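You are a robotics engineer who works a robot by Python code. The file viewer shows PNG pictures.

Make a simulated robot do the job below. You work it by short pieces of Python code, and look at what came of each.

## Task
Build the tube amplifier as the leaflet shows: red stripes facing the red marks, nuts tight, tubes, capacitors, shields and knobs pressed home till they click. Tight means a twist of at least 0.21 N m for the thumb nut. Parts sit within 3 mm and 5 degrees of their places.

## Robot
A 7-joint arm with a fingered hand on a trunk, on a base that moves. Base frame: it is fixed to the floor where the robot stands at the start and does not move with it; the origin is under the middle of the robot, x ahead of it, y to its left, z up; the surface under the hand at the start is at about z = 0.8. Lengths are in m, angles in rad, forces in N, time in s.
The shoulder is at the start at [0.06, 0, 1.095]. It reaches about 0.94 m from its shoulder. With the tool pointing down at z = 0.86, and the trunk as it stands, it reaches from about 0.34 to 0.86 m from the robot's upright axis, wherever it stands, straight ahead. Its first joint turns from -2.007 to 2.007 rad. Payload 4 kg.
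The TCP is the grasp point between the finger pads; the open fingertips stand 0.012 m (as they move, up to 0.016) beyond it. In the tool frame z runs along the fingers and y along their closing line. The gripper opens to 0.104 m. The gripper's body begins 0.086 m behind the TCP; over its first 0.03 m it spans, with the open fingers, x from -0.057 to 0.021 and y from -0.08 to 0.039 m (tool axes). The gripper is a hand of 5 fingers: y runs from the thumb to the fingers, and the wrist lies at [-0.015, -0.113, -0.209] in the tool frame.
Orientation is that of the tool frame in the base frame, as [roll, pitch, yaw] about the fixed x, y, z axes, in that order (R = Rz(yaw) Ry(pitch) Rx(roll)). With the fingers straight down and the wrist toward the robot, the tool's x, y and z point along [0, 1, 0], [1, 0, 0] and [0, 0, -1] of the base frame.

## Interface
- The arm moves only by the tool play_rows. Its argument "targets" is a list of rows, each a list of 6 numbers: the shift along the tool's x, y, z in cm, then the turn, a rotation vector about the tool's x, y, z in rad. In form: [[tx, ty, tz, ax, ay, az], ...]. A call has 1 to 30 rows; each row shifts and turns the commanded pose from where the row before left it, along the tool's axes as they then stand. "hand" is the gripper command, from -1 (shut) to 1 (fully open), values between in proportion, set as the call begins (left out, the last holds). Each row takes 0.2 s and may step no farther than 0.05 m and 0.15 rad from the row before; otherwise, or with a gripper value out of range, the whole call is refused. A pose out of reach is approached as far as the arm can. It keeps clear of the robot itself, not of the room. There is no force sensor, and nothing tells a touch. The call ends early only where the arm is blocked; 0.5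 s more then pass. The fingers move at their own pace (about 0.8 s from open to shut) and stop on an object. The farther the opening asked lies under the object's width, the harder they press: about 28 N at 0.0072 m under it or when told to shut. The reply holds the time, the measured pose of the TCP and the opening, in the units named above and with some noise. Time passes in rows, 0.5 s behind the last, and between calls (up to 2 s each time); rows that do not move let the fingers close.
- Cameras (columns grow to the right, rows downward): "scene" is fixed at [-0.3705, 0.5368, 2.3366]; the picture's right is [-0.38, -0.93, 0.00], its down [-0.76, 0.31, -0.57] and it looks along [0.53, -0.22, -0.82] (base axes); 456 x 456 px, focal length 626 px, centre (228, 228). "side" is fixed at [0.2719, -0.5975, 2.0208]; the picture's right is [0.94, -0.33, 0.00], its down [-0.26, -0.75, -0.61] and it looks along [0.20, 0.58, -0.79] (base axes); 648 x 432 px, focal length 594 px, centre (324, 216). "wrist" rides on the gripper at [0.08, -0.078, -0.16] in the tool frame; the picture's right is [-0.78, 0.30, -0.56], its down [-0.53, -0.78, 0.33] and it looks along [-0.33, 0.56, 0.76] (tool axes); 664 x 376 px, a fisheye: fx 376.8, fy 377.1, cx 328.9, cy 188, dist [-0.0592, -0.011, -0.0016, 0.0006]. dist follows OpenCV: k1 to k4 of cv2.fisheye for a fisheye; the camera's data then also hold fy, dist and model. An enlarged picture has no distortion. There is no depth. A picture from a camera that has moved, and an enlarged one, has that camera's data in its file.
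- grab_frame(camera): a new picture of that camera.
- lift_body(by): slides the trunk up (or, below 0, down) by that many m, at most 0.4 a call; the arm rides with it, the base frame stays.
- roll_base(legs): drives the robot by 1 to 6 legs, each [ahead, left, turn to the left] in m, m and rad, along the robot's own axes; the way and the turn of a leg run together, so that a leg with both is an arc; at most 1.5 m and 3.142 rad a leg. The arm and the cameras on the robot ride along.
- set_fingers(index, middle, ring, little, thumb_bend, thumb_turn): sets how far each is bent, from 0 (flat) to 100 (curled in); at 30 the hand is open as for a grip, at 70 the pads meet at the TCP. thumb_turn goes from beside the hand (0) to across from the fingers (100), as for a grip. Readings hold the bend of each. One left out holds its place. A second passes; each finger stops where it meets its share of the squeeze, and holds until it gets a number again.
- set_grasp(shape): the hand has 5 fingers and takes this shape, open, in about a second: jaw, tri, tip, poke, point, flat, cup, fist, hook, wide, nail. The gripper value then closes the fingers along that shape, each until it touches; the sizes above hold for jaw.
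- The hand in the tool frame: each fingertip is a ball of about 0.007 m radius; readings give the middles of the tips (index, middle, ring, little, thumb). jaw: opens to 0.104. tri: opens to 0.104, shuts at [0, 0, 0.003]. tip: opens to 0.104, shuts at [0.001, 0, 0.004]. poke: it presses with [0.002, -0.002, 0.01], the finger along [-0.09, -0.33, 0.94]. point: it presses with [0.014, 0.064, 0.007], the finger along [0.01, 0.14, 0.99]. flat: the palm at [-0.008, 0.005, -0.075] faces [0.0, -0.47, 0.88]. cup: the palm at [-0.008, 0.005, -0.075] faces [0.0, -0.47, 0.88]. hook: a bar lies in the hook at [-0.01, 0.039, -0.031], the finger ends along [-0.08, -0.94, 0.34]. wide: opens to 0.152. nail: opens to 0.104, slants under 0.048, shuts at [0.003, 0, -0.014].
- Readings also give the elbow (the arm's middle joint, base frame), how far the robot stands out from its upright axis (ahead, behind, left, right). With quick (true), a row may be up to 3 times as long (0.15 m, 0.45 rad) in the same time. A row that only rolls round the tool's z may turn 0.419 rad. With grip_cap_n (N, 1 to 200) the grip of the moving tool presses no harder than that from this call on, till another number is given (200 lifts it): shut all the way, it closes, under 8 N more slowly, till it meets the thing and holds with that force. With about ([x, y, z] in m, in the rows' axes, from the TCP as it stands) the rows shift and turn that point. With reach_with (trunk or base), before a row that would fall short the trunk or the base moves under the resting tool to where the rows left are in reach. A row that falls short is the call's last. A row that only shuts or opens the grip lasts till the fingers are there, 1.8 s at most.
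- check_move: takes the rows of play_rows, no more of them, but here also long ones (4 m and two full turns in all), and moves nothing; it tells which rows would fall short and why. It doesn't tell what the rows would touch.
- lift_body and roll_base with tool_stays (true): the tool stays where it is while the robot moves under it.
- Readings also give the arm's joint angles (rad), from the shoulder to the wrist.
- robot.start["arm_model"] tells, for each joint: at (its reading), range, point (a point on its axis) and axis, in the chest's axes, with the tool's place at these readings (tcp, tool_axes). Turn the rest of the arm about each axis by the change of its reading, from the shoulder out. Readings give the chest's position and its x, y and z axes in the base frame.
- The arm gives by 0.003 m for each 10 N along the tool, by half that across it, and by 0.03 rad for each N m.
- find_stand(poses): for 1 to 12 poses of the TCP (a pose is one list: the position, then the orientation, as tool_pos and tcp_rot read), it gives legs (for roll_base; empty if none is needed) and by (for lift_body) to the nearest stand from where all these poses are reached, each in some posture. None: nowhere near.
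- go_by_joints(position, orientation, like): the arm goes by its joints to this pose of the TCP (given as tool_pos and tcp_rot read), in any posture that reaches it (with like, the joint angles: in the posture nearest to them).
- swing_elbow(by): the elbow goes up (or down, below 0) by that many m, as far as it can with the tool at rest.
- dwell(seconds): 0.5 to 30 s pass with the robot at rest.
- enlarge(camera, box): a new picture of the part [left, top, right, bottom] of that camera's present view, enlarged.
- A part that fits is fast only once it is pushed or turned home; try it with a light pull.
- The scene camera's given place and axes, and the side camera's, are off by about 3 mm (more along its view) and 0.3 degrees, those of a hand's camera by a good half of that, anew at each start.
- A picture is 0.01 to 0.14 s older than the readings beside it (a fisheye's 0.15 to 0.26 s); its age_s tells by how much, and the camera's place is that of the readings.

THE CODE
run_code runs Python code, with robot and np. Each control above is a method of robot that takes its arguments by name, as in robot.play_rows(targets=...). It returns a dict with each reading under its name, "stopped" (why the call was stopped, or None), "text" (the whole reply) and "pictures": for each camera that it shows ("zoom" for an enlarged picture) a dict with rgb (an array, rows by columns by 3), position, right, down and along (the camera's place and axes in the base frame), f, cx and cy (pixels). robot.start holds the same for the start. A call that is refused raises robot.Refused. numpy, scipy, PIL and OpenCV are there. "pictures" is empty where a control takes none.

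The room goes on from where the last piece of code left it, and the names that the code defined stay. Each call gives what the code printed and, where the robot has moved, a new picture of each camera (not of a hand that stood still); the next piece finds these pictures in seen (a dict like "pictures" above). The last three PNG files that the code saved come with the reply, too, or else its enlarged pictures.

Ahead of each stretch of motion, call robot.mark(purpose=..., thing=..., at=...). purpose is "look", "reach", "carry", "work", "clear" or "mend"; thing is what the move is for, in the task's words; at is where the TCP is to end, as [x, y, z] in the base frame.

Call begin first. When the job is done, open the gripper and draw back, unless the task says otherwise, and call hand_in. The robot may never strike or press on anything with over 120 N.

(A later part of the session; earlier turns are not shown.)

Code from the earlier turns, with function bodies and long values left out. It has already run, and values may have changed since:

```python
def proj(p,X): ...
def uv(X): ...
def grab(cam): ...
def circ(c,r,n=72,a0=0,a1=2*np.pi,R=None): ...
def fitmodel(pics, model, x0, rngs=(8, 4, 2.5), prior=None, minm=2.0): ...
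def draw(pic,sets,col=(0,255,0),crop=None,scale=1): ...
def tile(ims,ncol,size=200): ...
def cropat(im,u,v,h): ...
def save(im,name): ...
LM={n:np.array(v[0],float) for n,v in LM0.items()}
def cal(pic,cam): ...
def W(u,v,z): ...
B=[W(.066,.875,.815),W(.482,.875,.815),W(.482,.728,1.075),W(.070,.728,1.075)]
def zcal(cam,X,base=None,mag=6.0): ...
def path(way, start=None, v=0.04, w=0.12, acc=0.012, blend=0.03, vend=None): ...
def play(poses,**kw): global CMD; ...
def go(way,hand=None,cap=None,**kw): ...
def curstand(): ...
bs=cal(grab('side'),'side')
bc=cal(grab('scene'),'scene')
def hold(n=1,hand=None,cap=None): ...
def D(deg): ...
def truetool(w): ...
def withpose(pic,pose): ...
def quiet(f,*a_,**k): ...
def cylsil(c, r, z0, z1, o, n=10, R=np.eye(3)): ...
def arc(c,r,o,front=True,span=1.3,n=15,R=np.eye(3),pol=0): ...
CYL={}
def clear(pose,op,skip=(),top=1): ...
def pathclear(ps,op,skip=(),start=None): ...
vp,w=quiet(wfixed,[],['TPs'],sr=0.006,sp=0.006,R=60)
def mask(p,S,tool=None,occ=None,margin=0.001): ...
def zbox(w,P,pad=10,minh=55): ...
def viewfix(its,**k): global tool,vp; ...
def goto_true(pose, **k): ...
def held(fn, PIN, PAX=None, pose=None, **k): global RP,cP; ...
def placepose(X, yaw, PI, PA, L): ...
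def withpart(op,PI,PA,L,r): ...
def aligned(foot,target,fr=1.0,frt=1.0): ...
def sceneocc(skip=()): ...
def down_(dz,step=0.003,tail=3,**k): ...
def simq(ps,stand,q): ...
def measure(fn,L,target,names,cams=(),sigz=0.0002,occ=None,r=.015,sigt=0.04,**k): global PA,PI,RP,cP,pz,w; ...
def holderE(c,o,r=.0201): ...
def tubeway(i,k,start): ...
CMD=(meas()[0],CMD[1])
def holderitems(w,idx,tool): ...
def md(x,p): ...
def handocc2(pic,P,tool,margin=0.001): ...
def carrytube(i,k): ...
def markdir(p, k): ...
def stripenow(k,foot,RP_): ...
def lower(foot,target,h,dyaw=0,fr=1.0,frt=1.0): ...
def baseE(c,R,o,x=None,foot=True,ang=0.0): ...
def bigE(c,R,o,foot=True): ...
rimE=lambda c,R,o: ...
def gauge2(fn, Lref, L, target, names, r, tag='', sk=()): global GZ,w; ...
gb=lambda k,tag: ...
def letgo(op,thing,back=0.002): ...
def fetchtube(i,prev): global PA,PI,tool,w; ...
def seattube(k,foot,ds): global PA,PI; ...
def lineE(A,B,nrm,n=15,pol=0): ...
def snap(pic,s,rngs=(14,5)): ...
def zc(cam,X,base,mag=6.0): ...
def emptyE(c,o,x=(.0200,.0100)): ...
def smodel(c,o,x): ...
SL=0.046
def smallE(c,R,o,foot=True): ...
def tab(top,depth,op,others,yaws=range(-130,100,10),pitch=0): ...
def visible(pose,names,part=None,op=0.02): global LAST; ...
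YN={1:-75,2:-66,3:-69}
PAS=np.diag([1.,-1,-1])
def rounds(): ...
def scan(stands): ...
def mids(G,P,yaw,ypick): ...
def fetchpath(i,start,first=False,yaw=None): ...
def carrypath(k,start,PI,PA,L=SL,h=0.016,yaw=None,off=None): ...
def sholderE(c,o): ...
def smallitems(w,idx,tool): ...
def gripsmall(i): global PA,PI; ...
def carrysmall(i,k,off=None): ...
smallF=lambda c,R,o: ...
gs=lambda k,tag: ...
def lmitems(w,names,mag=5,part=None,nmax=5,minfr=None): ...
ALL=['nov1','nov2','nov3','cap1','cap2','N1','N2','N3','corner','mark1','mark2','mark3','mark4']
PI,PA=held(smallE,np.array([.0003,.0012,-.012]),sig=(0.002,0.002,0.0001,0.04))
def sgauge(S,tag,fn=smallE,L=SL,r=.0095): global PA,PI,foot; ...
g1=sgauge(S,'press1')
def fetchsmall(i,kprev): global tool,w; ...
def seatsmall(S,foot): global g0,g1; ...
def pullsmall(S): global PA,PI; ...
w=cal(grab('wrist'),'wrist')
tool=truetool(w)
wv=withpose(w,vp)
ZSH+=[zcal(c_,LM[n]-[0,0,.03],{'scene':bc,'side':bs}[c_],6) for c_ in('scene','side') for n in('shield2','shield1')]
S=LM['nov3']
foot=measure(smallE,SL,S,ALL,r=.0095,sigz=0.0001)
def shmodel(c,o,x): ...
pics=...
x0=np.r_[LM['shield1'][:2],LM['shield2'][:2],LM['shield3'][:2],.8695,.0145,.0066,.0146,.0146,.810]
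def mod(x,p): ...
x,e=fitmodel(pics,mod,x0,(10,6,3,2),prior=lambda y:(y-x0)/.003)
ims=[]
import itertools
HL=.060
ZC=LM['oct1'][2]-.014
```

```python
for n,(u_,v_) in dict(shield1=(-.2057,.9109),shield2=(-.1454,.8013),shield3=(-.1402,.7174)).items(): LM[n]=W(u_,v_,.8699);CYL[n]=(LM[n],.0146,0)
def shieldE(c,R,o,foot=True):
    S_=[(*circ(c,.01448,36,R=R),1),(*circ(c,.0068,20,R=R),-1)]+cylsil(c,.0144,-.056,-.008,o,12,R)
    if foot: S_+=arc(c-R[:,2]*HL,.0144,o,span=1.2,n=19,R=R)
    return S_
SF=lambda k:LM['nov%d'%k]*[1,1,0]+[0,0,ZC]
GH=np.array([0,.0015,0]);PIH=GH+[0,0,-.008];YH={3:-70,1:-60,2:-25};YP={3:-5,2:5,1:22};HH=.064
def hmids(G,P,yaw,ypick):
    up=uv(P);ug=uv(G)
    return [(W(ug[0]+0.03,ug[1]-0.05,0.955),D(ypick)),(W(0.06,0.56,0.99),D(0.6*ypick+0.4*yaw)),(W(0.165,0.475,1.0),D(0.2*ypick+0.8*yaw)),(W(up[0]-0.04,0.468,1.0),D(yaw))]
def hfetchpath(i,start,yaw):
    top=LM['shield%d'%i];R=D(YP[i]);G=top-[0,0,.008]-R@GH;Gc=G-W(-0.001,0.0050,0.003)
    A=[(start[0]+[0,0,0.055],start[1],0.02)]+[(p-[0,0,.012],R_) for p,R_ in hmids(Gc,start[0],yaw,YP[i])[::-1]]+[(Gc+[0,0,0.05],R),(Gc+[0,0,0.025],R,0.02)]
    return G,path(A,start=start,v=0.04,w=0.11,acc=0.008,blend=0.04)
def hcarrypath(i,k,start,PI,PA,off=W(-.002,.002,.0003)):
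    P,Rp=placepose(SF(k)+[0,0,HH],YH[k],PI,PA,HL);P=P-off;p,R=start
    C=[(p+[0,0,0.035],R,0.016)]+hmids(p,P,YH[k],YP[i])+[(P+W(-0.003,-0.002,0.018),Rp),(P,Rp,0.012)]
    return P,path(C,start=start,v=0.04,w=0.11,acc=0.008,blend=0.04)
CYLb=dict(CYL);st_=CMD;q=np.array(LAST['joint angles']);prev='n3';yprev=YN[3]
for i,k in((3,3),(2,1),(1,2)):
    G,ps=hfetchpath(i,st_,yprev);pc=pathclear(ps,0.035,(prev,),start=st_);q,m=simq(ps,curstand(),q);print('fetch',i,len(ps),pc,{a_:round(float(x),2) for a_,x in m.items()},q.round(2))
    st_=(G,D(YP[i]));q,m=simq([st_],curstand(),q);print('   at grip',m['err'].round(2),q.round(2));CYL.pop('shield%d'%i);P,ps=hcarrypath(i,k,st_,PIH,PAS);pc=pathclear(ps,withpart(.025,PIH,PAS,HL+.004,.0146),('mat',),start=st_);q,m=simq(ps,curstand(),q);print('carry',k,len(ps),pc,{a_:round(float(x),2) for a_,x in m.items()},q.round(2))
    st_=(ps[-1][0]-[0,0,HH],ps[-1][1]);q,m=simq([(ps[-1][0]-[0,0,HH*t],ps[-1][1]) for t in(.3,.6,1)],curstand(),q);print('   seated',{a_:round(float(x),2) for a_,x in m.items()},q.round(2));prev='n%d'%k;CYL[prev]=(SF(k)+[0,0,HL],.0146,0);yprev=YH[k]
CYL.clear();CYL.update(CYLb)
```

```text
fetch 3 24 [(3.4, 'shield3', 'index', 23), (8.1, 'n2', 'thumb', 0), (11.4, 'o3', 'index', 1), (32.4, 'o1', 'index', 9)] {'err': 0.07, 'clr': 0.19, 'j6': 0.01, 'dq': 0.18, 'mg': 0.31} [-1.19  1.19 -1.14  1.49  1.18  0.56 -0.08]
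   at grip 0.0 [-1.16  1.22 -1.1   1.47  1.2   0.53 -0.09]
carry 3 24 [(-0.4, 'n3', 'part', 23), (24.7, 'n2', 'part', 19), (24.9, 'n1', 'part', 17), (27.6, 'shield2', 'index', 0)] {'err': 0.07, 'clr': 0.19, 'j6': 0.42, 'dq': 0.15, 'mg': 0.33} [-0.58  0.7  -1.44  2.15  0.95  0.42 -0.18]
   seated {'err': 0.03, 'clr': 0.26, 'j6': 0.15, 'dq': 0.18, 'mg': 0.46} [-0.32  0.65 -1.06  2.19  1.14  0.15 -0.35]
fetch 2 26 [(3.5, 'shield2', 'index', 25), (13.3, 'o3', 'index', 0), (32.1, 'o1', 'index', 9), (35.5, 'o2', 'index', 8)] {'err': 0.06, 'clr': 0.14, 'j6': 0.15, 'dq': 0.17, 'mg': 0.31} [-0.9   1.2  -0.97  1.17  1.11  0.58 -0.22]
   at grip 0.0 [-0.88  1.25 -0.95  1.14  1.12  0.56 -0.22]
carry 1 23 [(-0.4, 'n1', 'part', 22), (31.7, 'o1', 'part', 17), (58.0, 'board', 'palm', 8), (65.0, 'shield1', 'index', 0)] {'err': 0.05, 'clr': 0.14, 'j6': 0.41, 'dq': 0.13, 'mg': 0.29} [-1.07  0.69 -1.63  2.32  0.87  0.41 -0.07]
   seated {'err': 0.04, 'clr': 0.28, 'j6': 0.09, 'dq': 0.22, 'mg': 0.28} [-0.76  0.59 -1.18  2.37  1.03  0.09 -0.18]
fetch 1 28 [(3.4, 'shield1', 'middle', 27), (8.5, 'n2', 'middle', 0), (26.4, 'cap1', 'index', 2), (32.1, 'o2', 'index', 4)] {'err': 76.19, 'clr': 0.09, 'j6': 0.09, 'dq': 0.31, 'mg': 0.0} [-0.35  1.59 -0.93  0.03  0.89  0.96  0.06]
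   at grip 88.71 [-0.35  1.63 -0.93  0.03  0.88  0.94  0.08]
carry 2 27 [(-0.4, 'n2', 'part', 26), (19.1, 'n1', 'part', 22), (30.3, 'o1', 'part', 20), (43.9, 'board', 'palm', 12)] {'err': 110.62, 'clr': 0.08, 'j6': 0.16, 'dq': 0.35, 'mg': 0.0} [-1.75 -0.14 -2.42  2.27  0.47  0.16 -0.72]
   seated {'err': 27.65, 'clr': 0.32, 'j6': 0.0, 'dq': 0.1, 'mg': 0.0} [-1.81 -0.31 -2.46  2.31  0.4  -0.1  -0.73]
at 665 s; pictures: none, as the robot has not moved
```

```python
CYLb=dict(CYL)
for k in(1,2,3): CYL['n%d'%k]=(SF(k)+[0,0,HL],.0146,0)
for n in('shaft1','shaft2'):
    L=[]
    for y in range(-130,140,10):
        R=D(y);p=LM[n]*[1,1,0]+[0,0,ZC+.022-.005]-R@np.array([0,.0015,0]);c_=clear((p,R),.04,('chassis',))[0];L.append('%d:%.0f(%s)'%(y,c_[0],c_[1]))
    print(n,' '.join(L))
CYL.clear();CYL.update(CYLb)
L=[]
for y in range(-130,140,10):
    R=D(y);p=LM['knobL']-[0,0,.005];c_=clear((p,R),.042,('knobL','mat'))[0];L.append('%d:%.0f(%s,%s)'%(y,c_[0],c_[1],c_[2][:3]))
print('knobL',' '.join(L))
L=[]
for y in range(-130,140,10):
    R=D(y);p=LM['knobR']-[0,0,.005];c_=clear((p,R),.042,('knobR','mat'))[0];L.append('%d:%.0f(%s,%s)'%(y,c_[0],c_[1],c_[2][:3]))
print('knobR',' '.join(L))
print([np.round(uv(b),3) for b in B] if not isinstance(B,dict) else B)
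```

```text
shaft1 -130:12(o1) -120:6(n1) -110:2(n1) -100:0(n1) -90:2(n1) -80:1(n1) -70:2(n1) -60:6(n1) -50:6(o2) -40:6(o1) -30:-1(o1) -20:-7(o1) -10:-10(o1) 0:-9(o1) 10:-9(o1) 20:-10(o1) 30:-6(o1) 40:-3(o1) 50:-4(o1) 60:-12(o1) 70:-15(o1) 80:-12(o1) 90:-5(o1) 100:-3(o1) 110:-2(o1) 120:0(o1) 130:4(o1)
shaft2 -130:8(o3) -120:11(o3) -110:7(n3) -100:4(n3) -90:3(n3) -80:5(n3) -70:9(n3) -60:13(o4) -50:7(o4) -40:-0(o4) -30:-7(o4) -20:-10(o4) -10:-9(o4) 0:-9(o4) 10:-10(o4) 20:-6(o4) 30:-3(o4) 40:-4(o4) 50:-11(o4) 60:-15(o4) 70:-12(o4) 80:-5(o4) 90:-3(o4) 100:-2(o4) 110:0(o4) 120:4(o4) 130:9(o4)
knobL -130:1(board,ind) -120:3(board,ind) -110:2(board,mid) -100:2(board,mid) -90:6(board,mid) -80:9(board,mid) -70:10(board,lit) -60:8(board,lit) -50:7(board,lit) -40:9(board,lit) -30:14(board,lit) -20:16(board,lit) -10:15(board,wri) 0:-2(board,wri) 10:-17(board,wri) 20:-18(board,wri) 30:-9(board,wri) 40:3(board,wri) 50:11(board,the) 60:2(board,cam) 70:-18(board,cam) 80:-14(board,cam) 90:-2(board,cam) 100:12(board,cam) 110:22(board,thu) 120:26(board,thu) 130:30(board,thu)
knobR -130:16(board,mid) -120:19(board,lit) -110:18(board,lit) -100:19(board,lit) -90:21(board,lit) -80:24(board,lit) -70:28(board,lit) -60:26(board,thu) -50:22(board,thu) -40:19(board,thu) -30:16(board,thu) -20:11(board,wri) -10:9(board,wri) 0:9(board,wri) 10:12(board,thu) 20:13(board,thu) 30:8(board,cam) 40:5(board,cam) 50:5(board,cam) 60:8(board,cam) 70:15(board,cam) 80:24(board,cam) 90:32(board,ind) 100:27(board,ind) 110:23(board,ind) 120:19(board,ind) 130:16(board,ind)
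[array([0.065, 0.875, 0.815]), array([0.481, 0.875, 0.815]), array([0.481, 0.728, 1.075]), array([0.069, 0.728, 1.075])]
at 665 s; pictures: none, as the robot has not moved
```

```python
def shielditems(w,names,tool):
    out=[]
    for n in names:
        E=shieldE(LM[n],np.eye(3),w['position'])[:2];occ=sceneocc((n,));m=mask(w,E,tool,occ)
        if (LM[n]-w['position'])@w['along']>0.03 and sum(len(s_[0]) for s_ in m)>0.6*56: p=zbox(w,circ(LM[n],.016,8)[0]);out.append((p,mask(p,E,tool,occ)))
    return out
def fetchshield(i,prev,yprev,marks,ps=None):
    global w,tool,G
    if ps is None: G,ps=hfetchpath(i,CMD,yprev)
    pc=pathclear(ps,.035,(prev,));q,m=simq(ps,curstand(),np.array(LAST['joint angles']));print(pc,{a_:round(float(x),2) for a_,x in m.items()},q.round(2))
    assert pc[0][0]>3 and m['err']<1 and m['mg']>0.12
    robot.mark(purpose='reach',thing='shield',at=[float(x) for x in G]);r=play(ps+[ps[-1]]*3)
    w=cal(grab('wrist'),'wrist');tool=truetool(w)
    viewfix(shielditems(w,[n for n in('shield1','shield2','shield3') if n in CYL],tool)+lmitems(w,marks));print((uv(tool[0])-uv(G))*1000)
fetchshield(3,'n3',YN[3],['bh1','bh2'])
```

```text
[(3.4, 'shield3', 'index', 23), (8.1, 'n2', 'thumb', 0), (11.4, 'o3', 'index', 1), (32.4, 'o1', 'index', 9)] {'err': 0.07, 'clr': 0.19, 'j6': 0.01, 'dq': 0.18, 'mg': 0.31} [-1.19  1.19 -1.14  1.49  1.18  0.56 -0.08]
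clock: 670.9 | stopped: None | gripper_width: 0.0353 | bend: [57.0, 57.0, 95.0, 96.0, 57.0, 100.0] | joint angles: [-1.169, 1.15, -1.121, 1.531, 1.208, 0.534, -0.148]
  uvz [-0.1428  0.7143  0.8861] err mm [1.9 4.5 2.2] mrad [ 1.2 -7.6 -6.8] rows 27
  view fix mm [ 2.3  0.9 -1. ] mrad [ 0.1 -2.6  0.2] res 0.55
  tool vs cmd uvz [-1.6  4.9  1.8] mrad [ 0.7 -9.8 -4.4]  reading vs cmd [-3.5  3.4  2.2]
[-0.5873 -0.1034 23.8243]
at 671 s; pictures: scene, wrist, side, v.png
```

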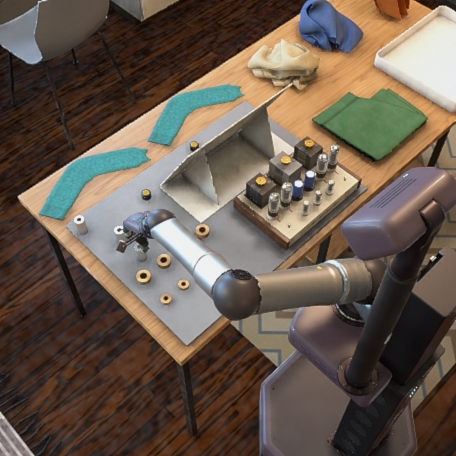

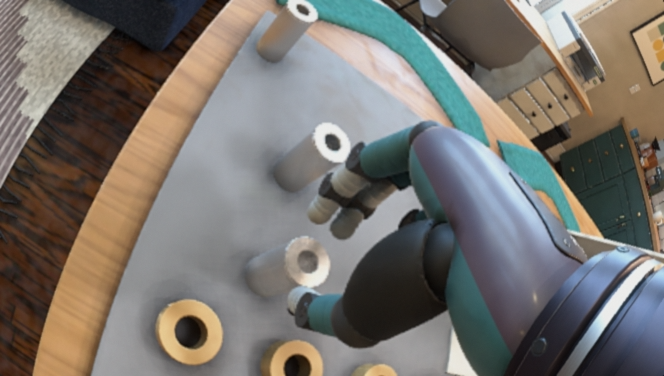

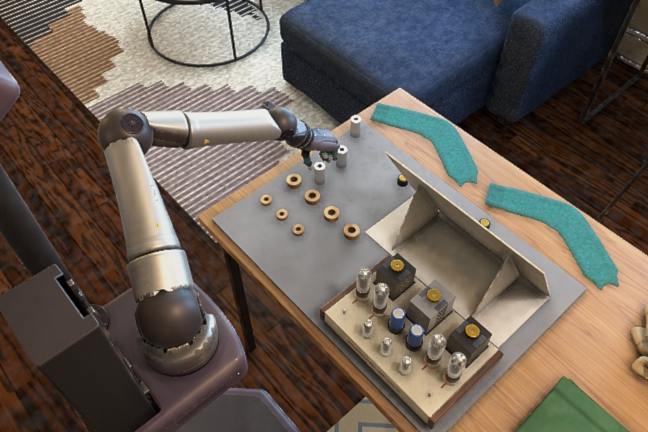

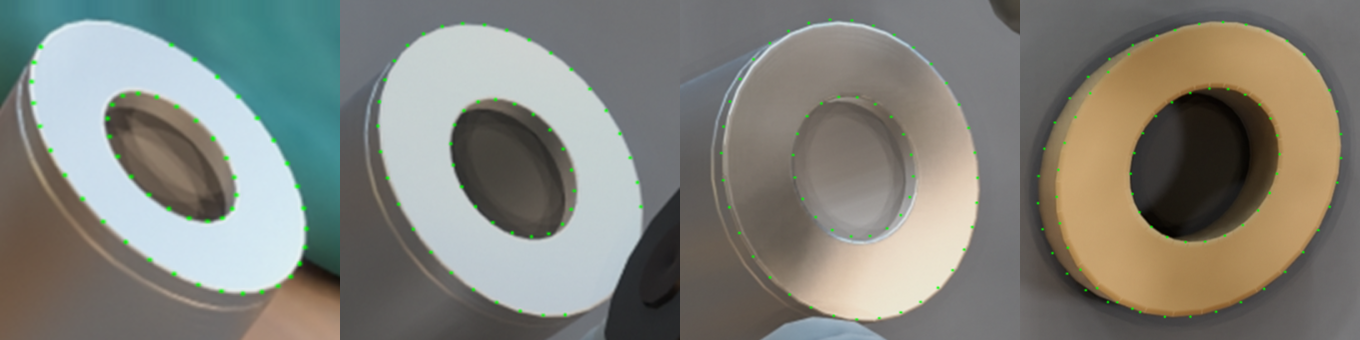

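```python
def shieldE(c,R,o,foot=True):
    S_=[(*circ(c,.01448,36,R=R),0),(*circ(c,.0068,20,R=R),0)]+cylsil(c,.0144,-.056,-.008,o,12,R)
    if foot: S_+=arc(c-R[:,2]*HL,.0144,o,span=1.2,n=19,R=R)
    return S_
def gripshield(i):
    global PI,PA
    R=D(YP[i]);G=LM['shield%d'%i]-[0,0,.008]-R@GH
    assert np.linalg.norm(tool[0]-G-[0,0,.025])<0.006
    T=goto_true((G,R));quiet(go,[(T[0]+[0,0,0.019],T[1]),T],v=0.012,acc=0.006,blend=0.005)
    r=hold(3,hand=-0.72);print(r['fingertips'])
    PI,PA=held(shieldE,PIH,sig=(0.002,0.002,0.0001,0.04))
gripshield(3)
```

```text
clock: 673.6 | stopped: None | gripper_width: 0.0198 | bend: [62.0, 62.0, 99.0, 100.0, 62.0, 100.0] | joint angles: [-1.147, 1.18, -1.079, 1.527, 1.267, 0.501, -0.199]
  uvz [-0.1399  0.715   0.8638] err mm [3.2 2.5 3.7] mrad [ 2.8 -9.8 -0.1] rows 3
[[0.0084, 0.0166, 0.0039], [-0.0088, 0.0172, 0.0041], [-0.0246, -0.0071, -0.0616], [-0.0357, -0.0068, -0.067], [-0.0003, -0.0173, 0.0025]]
  in tool [ 0.9   1.99 -8.  ] axis in tool deg [1.53 0.74] res 0.25
at 674 s; pictures: scene, wrist, side, t.png
```

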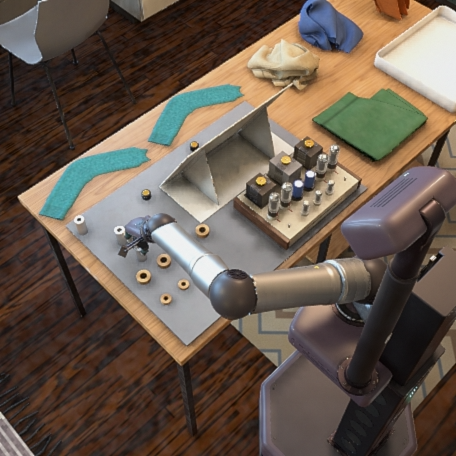

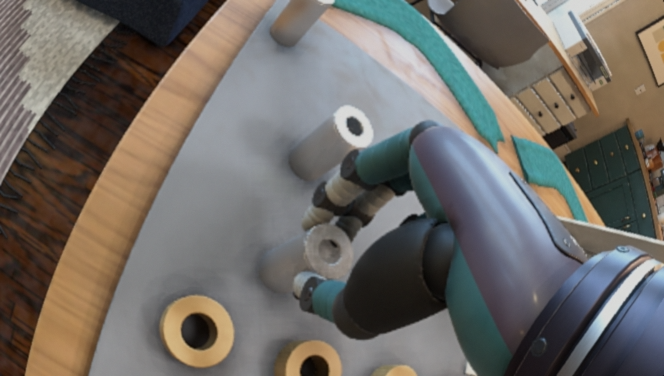

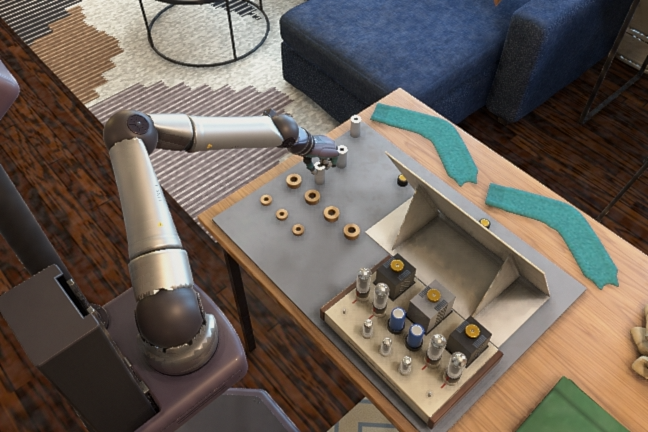

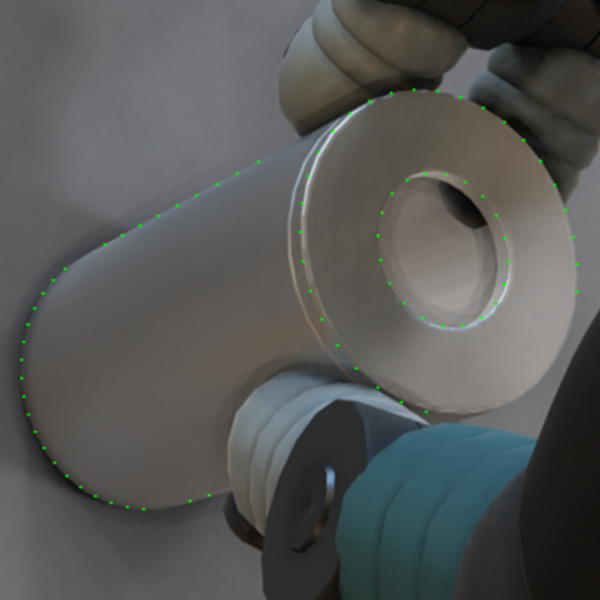

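```python
def gripdepth(n,marks):
    global w,PI,PA
    w=cal(grab('wrist'),'wrist');tl=truetool(w)
    quiet(viewfix,shielditems(w,[m_ for m_ in('shield1','shield2','shield3') if m_ in CYL and m_!=n],tl)+lmitems(w,marks))
    z1=tool[0][2]-LM[n][2];P0,A0=PI.copy(),PA.copy();P2,_=quiet(held,shieldE,P0,A0,sig=(0.003,0.003,0.004,0.04));print('depth by landmarks',round(z1*1000,2),'by scale',(P2*1000).round(2))
    return z1
z1=gripdepth('shield3',['bh1','bh2'])
def carryshield(i,k,**kw):
    CYL.pop('shield%d'%i,None);P,ps=hcarrypath(i,k,CMD,PI,PA,**kw)
    pc=pathclear(ps,withpart(.025,PI,PA,HL+.004,.0146),('mat','n%d'%k));q,m=simq(ps,curstand(),np.array(LAST['joint angles']));print(pc,{a_:round(float(x),2) for a_,x in m.items()},q.round(2))
    assert pc[0][0]>8 and m['err']<1 and m['mg']>0.12
    robot.mark(purpose='carry',thing='shield',at=[float(x) for x in P-[0,0,HH]]);return play(ps+[ps[-1]]*3)
assert abs(z1+.008)<.002
PI,PA=held(shieldE,np.r_[PI[:2],(z1-.008)/2],PA,sig=(0.002,0.002,0.0001,0.04))
r=carryshield(3,3);S=SF(3)
foot=measure(shieldE,HL,S,ALL,r=.0145,sigz=0.0001)
```

```text
depth by landmarks -7.36 by scale [ 0.89  2.   -8.  ]
  in tool [ 0.72  2.27 -7.68] axis in tool deg [1.5  0.97] res 0.26
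[(24.5, 'n2', 'part', 19), (24.6, 'n1', 'part', 17), (25.6, 'bh2', 'part', 0), (30.9, 'o3', 'index', 23)] {'err': 0.03, 'clr': 0.19, 'j6': 0.38, 'dq': 0.15, 'mg': 0.33} [-0.58  0.67 -1.43  2.17  0.99  0.38 -0.22]
clock: 679.9 | stopped: None | gripper_width: 0.0195 | bend: [63.0, 63.0, 100.0, 100.0, 63.0, 100.0] | joint angles: [-0.483, 0.661, -1.37, 2.143, 1.023, 0.377, -0.278]
  uvz [0.3936 0.4749 0.9755] err mm [0.6 2.  0.4] mrad [ 2.3  1.  -2.5] rows 27
  view fix mm [-2.4  0.3  1.2] mrad [ 0.9 -0.1 -1.6] res 0.24
  tool vs cmd uvz [-2.2  1.4  1.4] mrad [ 1.5 -1.8 -6.2]  reading vs cmd [-1.7  1.3  0.4]
  foot rel target [-0.72 -0.28 65.08] top [ -1.    -1.11 125.08] axis uv deg [-0.27 -0.79] in tool [ 0.51  1.28 -7.71] [0.98 0.45] res 0.24
at 680 s; pictures: scene, wrist, side, v.png, t.png
```

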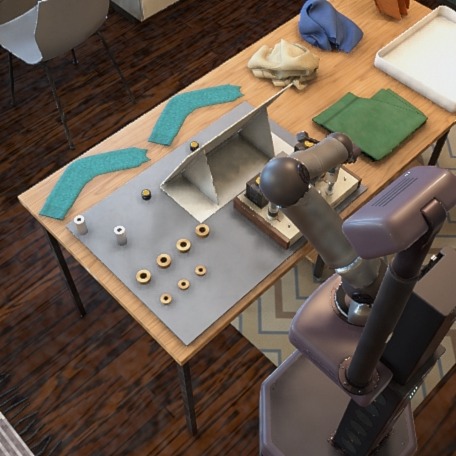

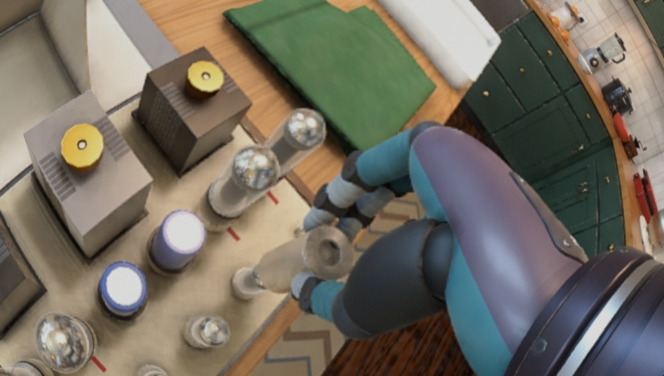

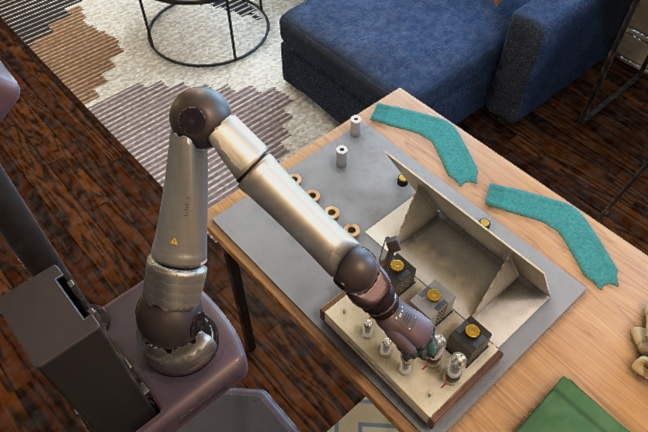

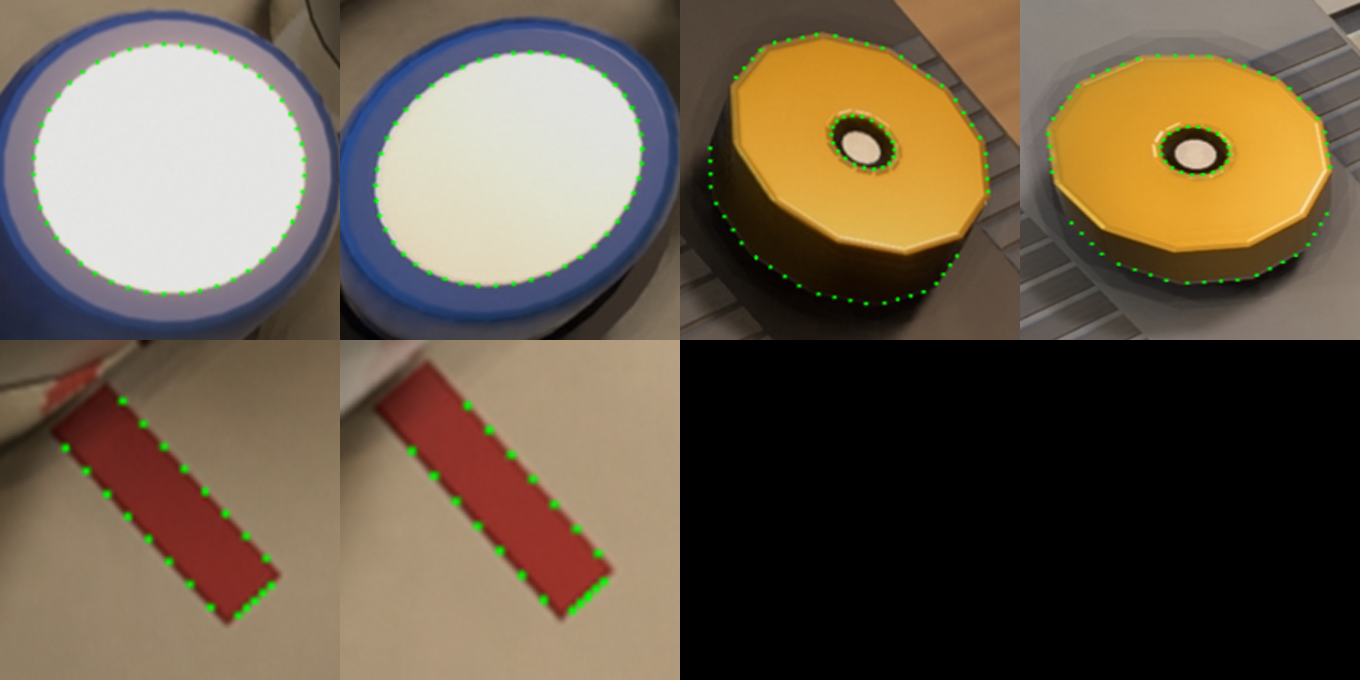

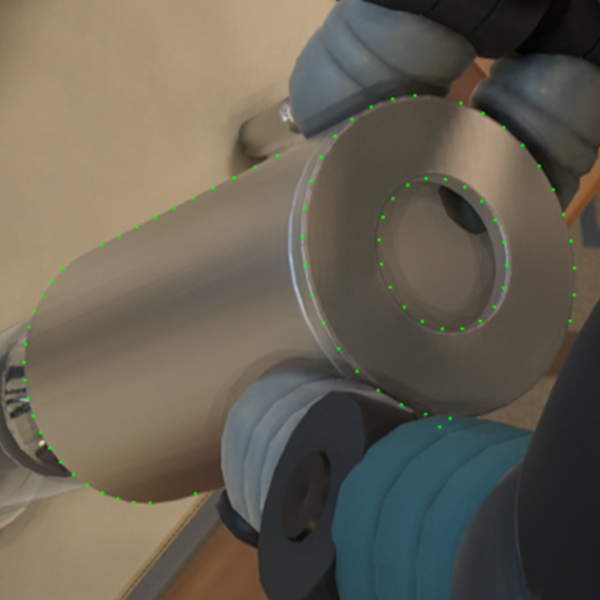

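```python
def slide(foot,S,h):
    p1,R1=aligned(foot,S);dz=foot[2]-S[2]-h
    ps=[(p1-[0,0,.002],R1)];ps+=path([(p1-[0,0,dz],R1)],start=ps[0],v=0.012,acc=0.004);return quiet(play,ps+[ps[-1]]*3)
slide(foot,S,0.013)
foot=measure(shieldE,HL,S,ALL,r=.0145,sigz=0.0001);g0=(tool[0]-CMD[0])[2]*1000
p=withpose(zbox(withpose(w,vp),circ(S+[0,0,.008],.018,8)[0]),vp);save(draw(p,[circ(LM['nov3'],.0122,36)[0],circ(S,.0122,36)[0]]),'z.png')
```

```text
view fix mm [-2.5  1.4  0.4] mrad [ 1.5  0.2 -1.7] res 0.3
  tool vs cmd uvz [-2.9  2.4 -0.4] mrad [ 4.4 -7.1 -6.5]  reading vs cmd [-2.5  3.9  0.4]
  foot rel target [-0.64  2.08 11.24] top [-0.89  0.65 71.22] axis uv deg [-0.24 -1.37] in tool [ 0.34  1.08 -7.7 ] [ 0.11 -0.15] res 0.27
at 682 s; pictures: scene, wrist, side, v.png, t.png, z.png
```

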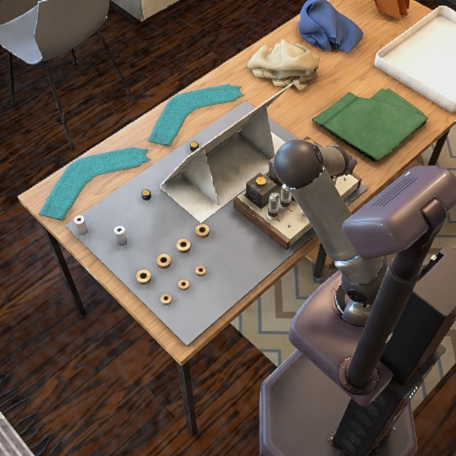

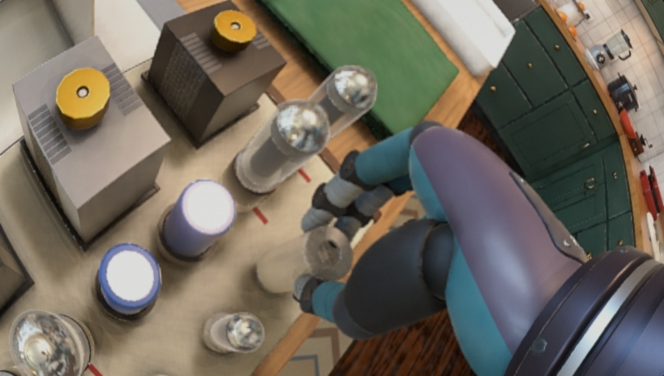

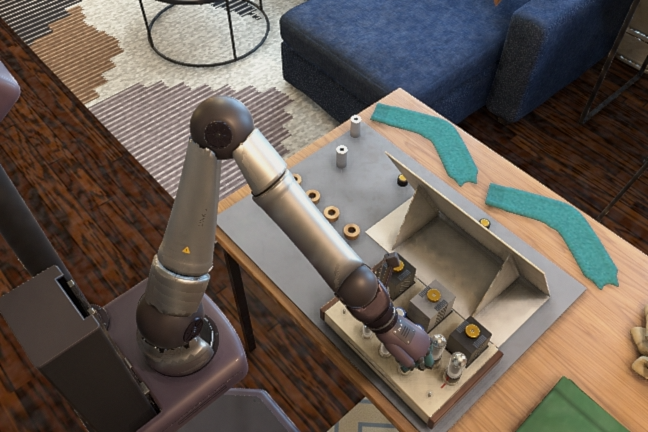

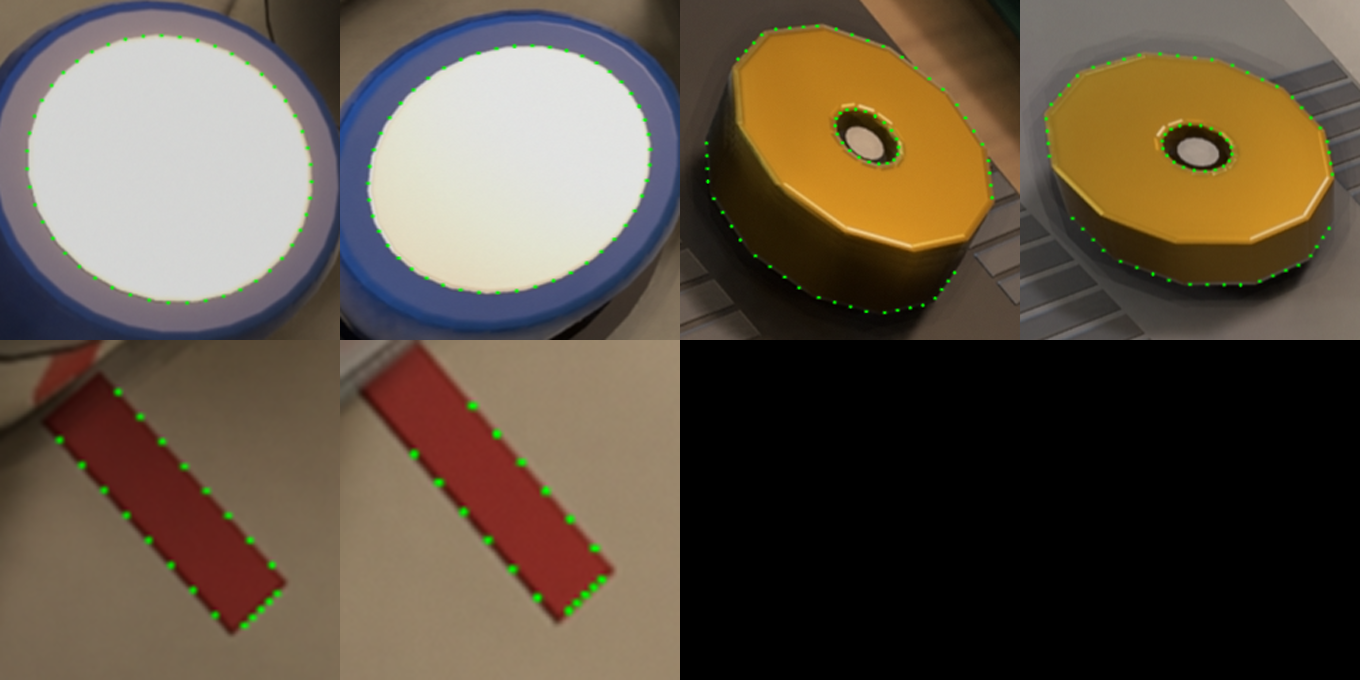

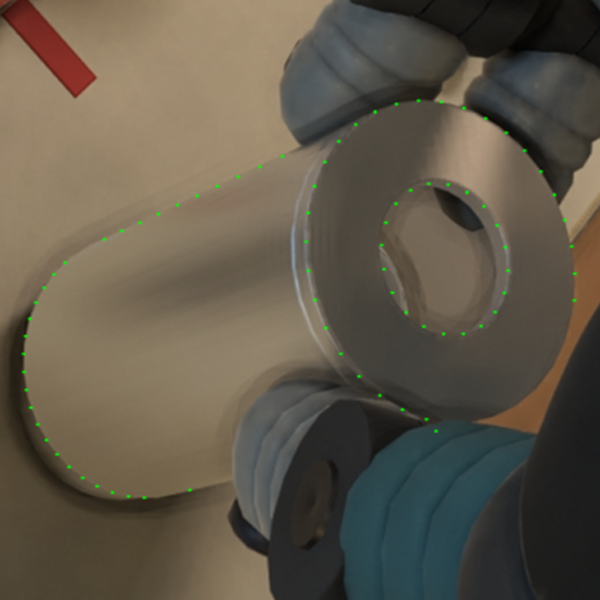

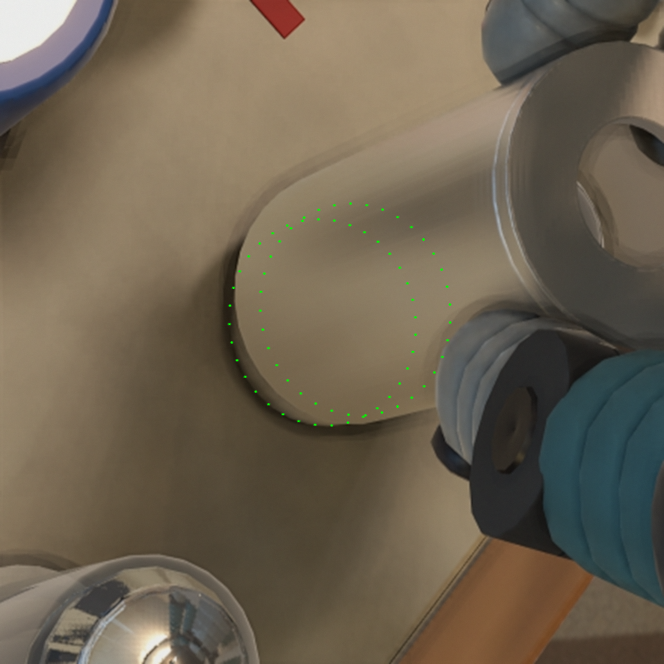

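```python
def enter(foot,S,h,fr=1.0,frt=1.0,d0=0.0003):
    p1,R1=aligned(foot,S,fr,frt);dz=foot[2]-S[2]-h;n=max(1,int(np.ceil((dz-d0)/.003)))
    return quiet(play,[(p1-[0,0,d0],R1)]+[(p1-[0,0,z],R1) for z in np.linspace(d0,dz,n+1)[1:]]+[(p1-[0,0,dz],R1)]*3)
enter(foot,S,0.005)
foot=measure(shieldE,HL,S,ALL,r=.0145,sigz=0.0001)
```

```text
view fix mm [-2.6 -0.1 -0.1] mrad [ 0.8 -3.3 -0.4] res 0.24
  tool vs cmd uvz [-2.1  1.8  0. ] mrad [ 2.2 -2.  -7.7]  reading vs cmd [-2.4  2.3  0.6]
  foot rel target [ 0.29 -0.15  5.42] top [ 0.9  -0.69 65.41] axis uv deg [ 0.59 -0.52] in tool [ 0.18  1.1  -7.7 ] [-0.87  0.11] res 0.25
at 683 s; pictures: scene, wrist, side, v.png, t.png
```

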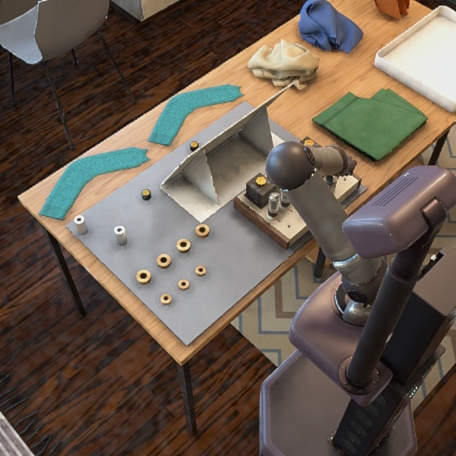

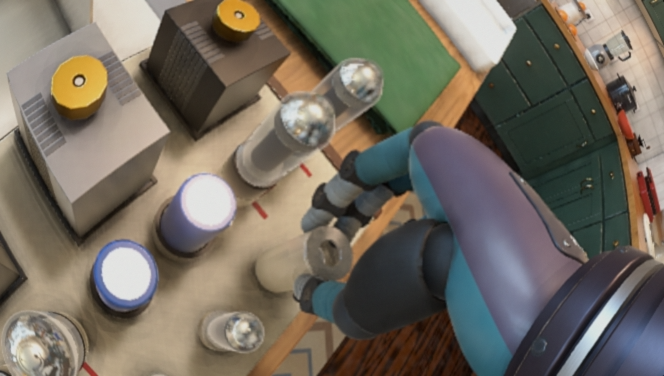

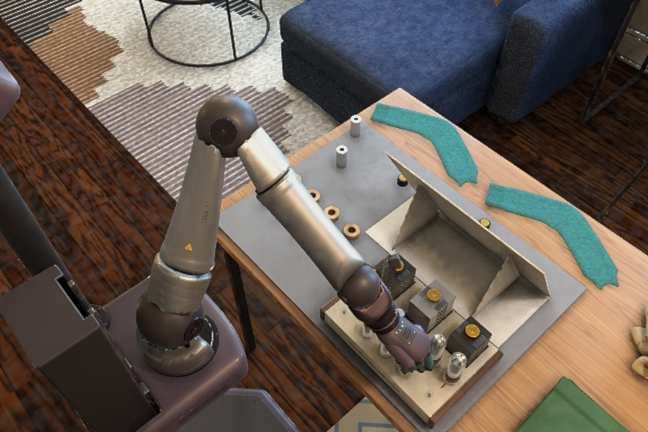

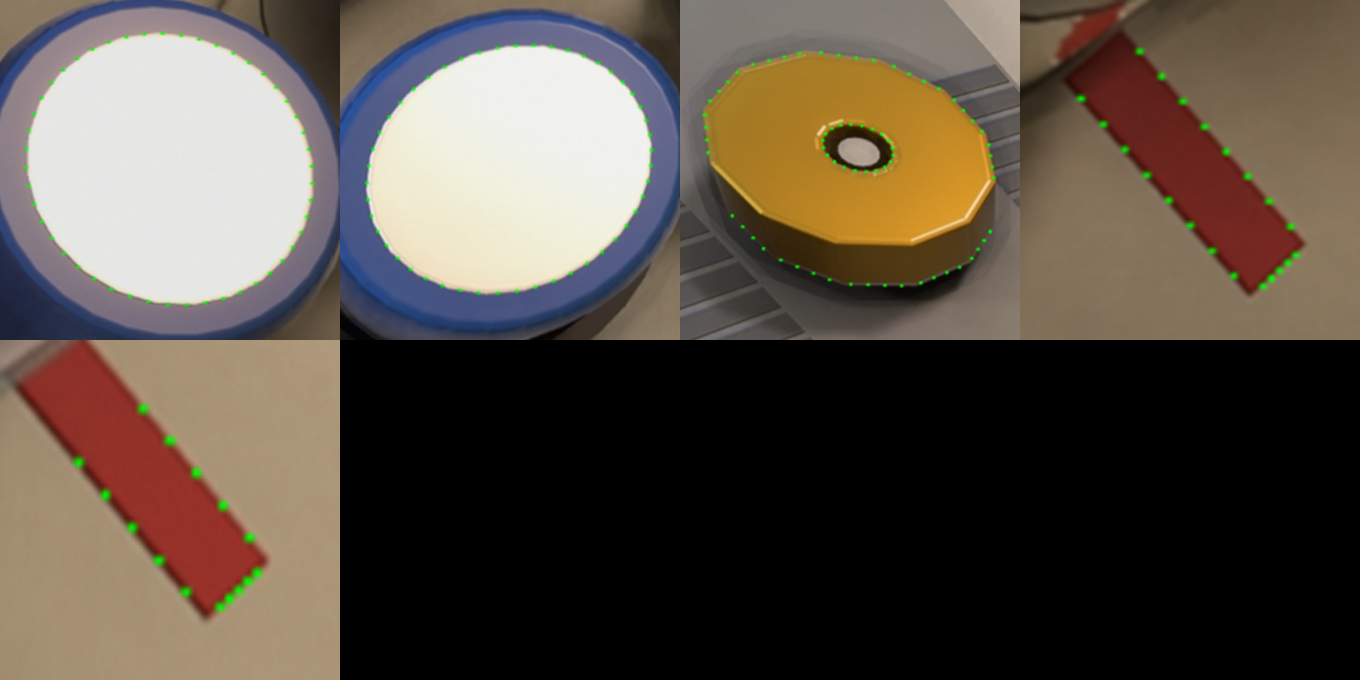

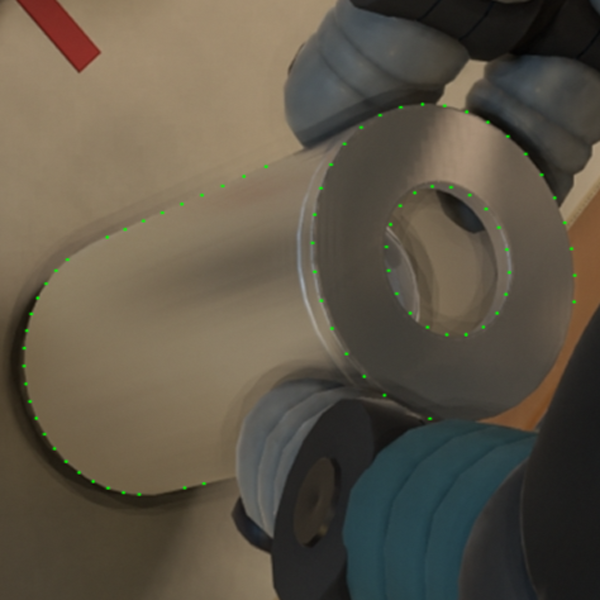

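```python
g0=(tool[0]-CMD[0])[2]*1000
robot.mark(purpose='work',thing='shield',at=[float(x) for x in CMD[0]-[0,0,foot[2]-S[2]]])
lower(foot,S,-0.0045,fr=0.5,frt=0.5);g1=sgauge(S,'press',shieldE,HL,.0145);print('force',(g1['give']-g0)/.3)
```

```text
press give 3.60 onaxis -0.01 side -0.06 cmd 47.77 foot [ 0.02 -0.08 -0.11] tilt [ 0.2 -0.1] in tool [-0.3  0.6 -8.5] lat [-2.   2.5] tips [[8.0, 16.0], [-8.0, 16.0], [0.0, -18.0]]
force 11.877393178101697
at 686 s; pictures: scene, wrist, side, v.png, t.png
```

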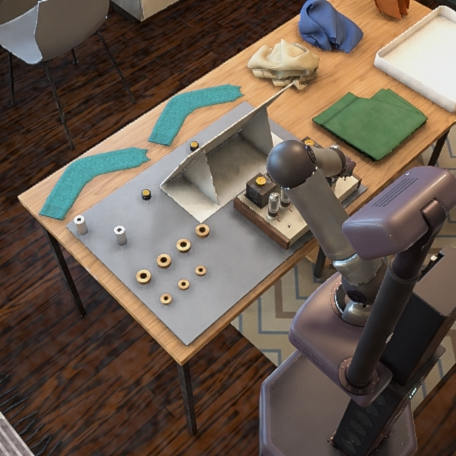

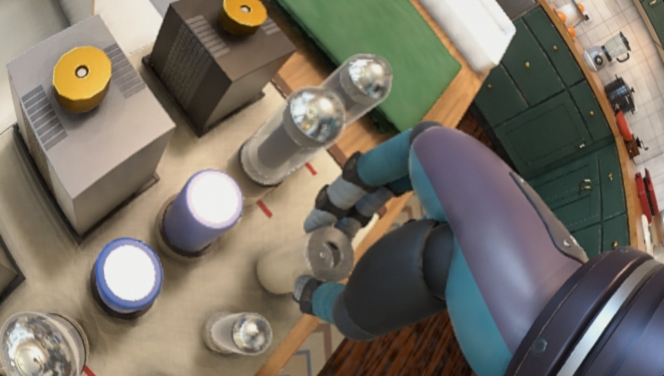

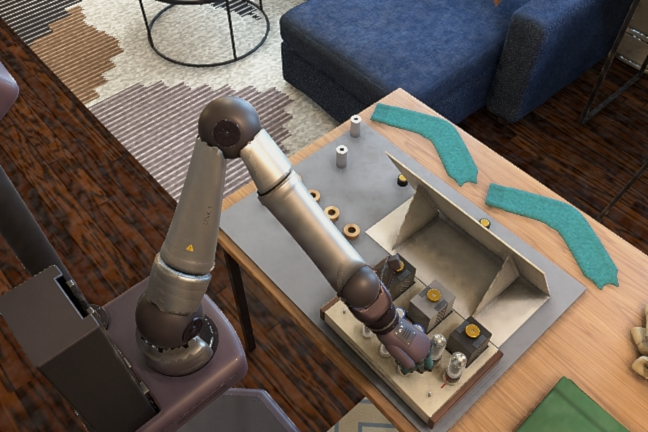

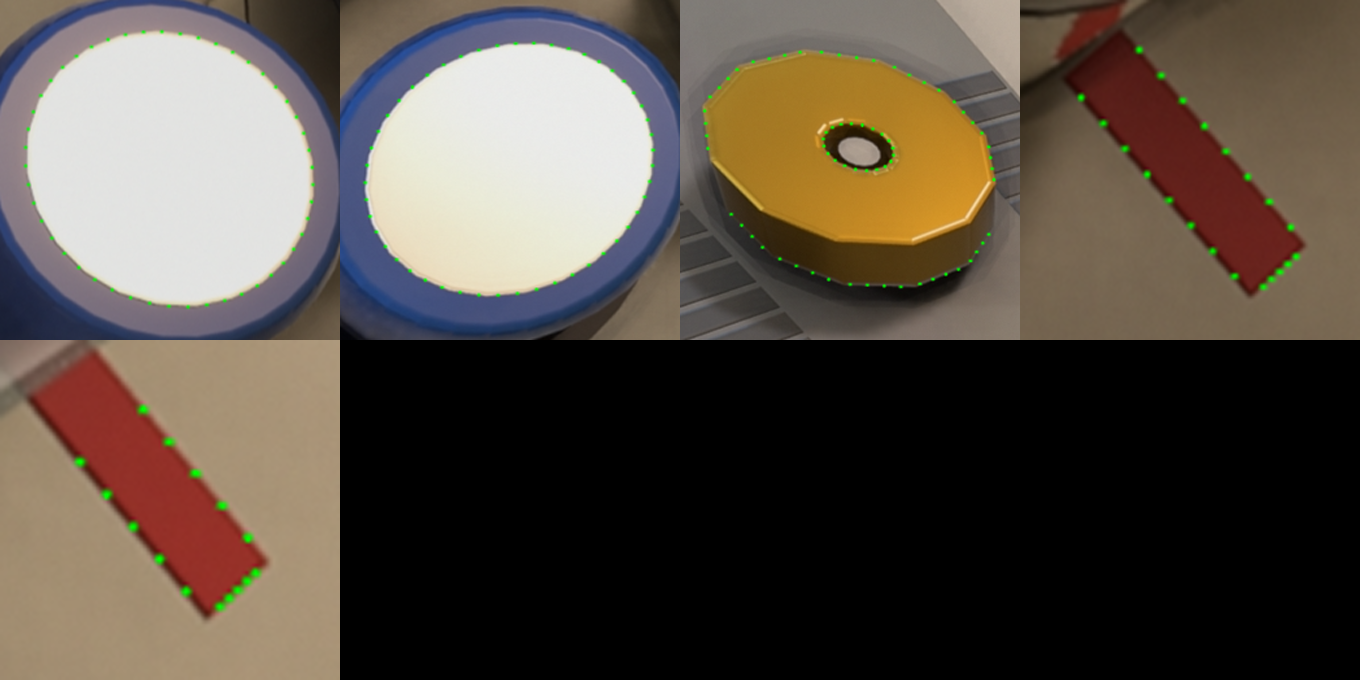

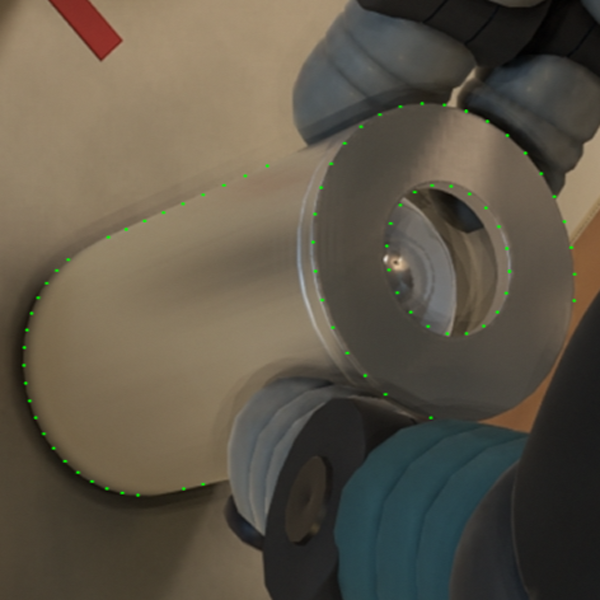

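```python
def pullpart(S,fn,L,r,extra=1.9):
    global PI,PA
    PI=tool[1].T@(S+[0,0,L]-tool[0]);PA=tool[1].T
    down_(-(g1['give']-g0+extra)/1000,step=0.003);PI=PI+[0,0,.001];g2=sgauge(S,'pull',fn,L,r);print('pull N',(g0-g2['give'])/.3);return g2
g2=pullpart(S,shieldE,HL,.0145)
```

```text
pull give -0.79 onaxis -0.08 side -0.04 cmd 53.23 foot [ 0.09 -0.09 -0.3 ] tilt [ 0.3 -0.1] in tool [-0.4  1.1 -7.3] lat [-2.3  2.5] tips [[8.0, 16.0], [-9.0, 17.0], [0.0, -18.0]]
pull N 2.7442578723683537
at 687 s; pictures: scene, wrist, side, v.png, t.png
```

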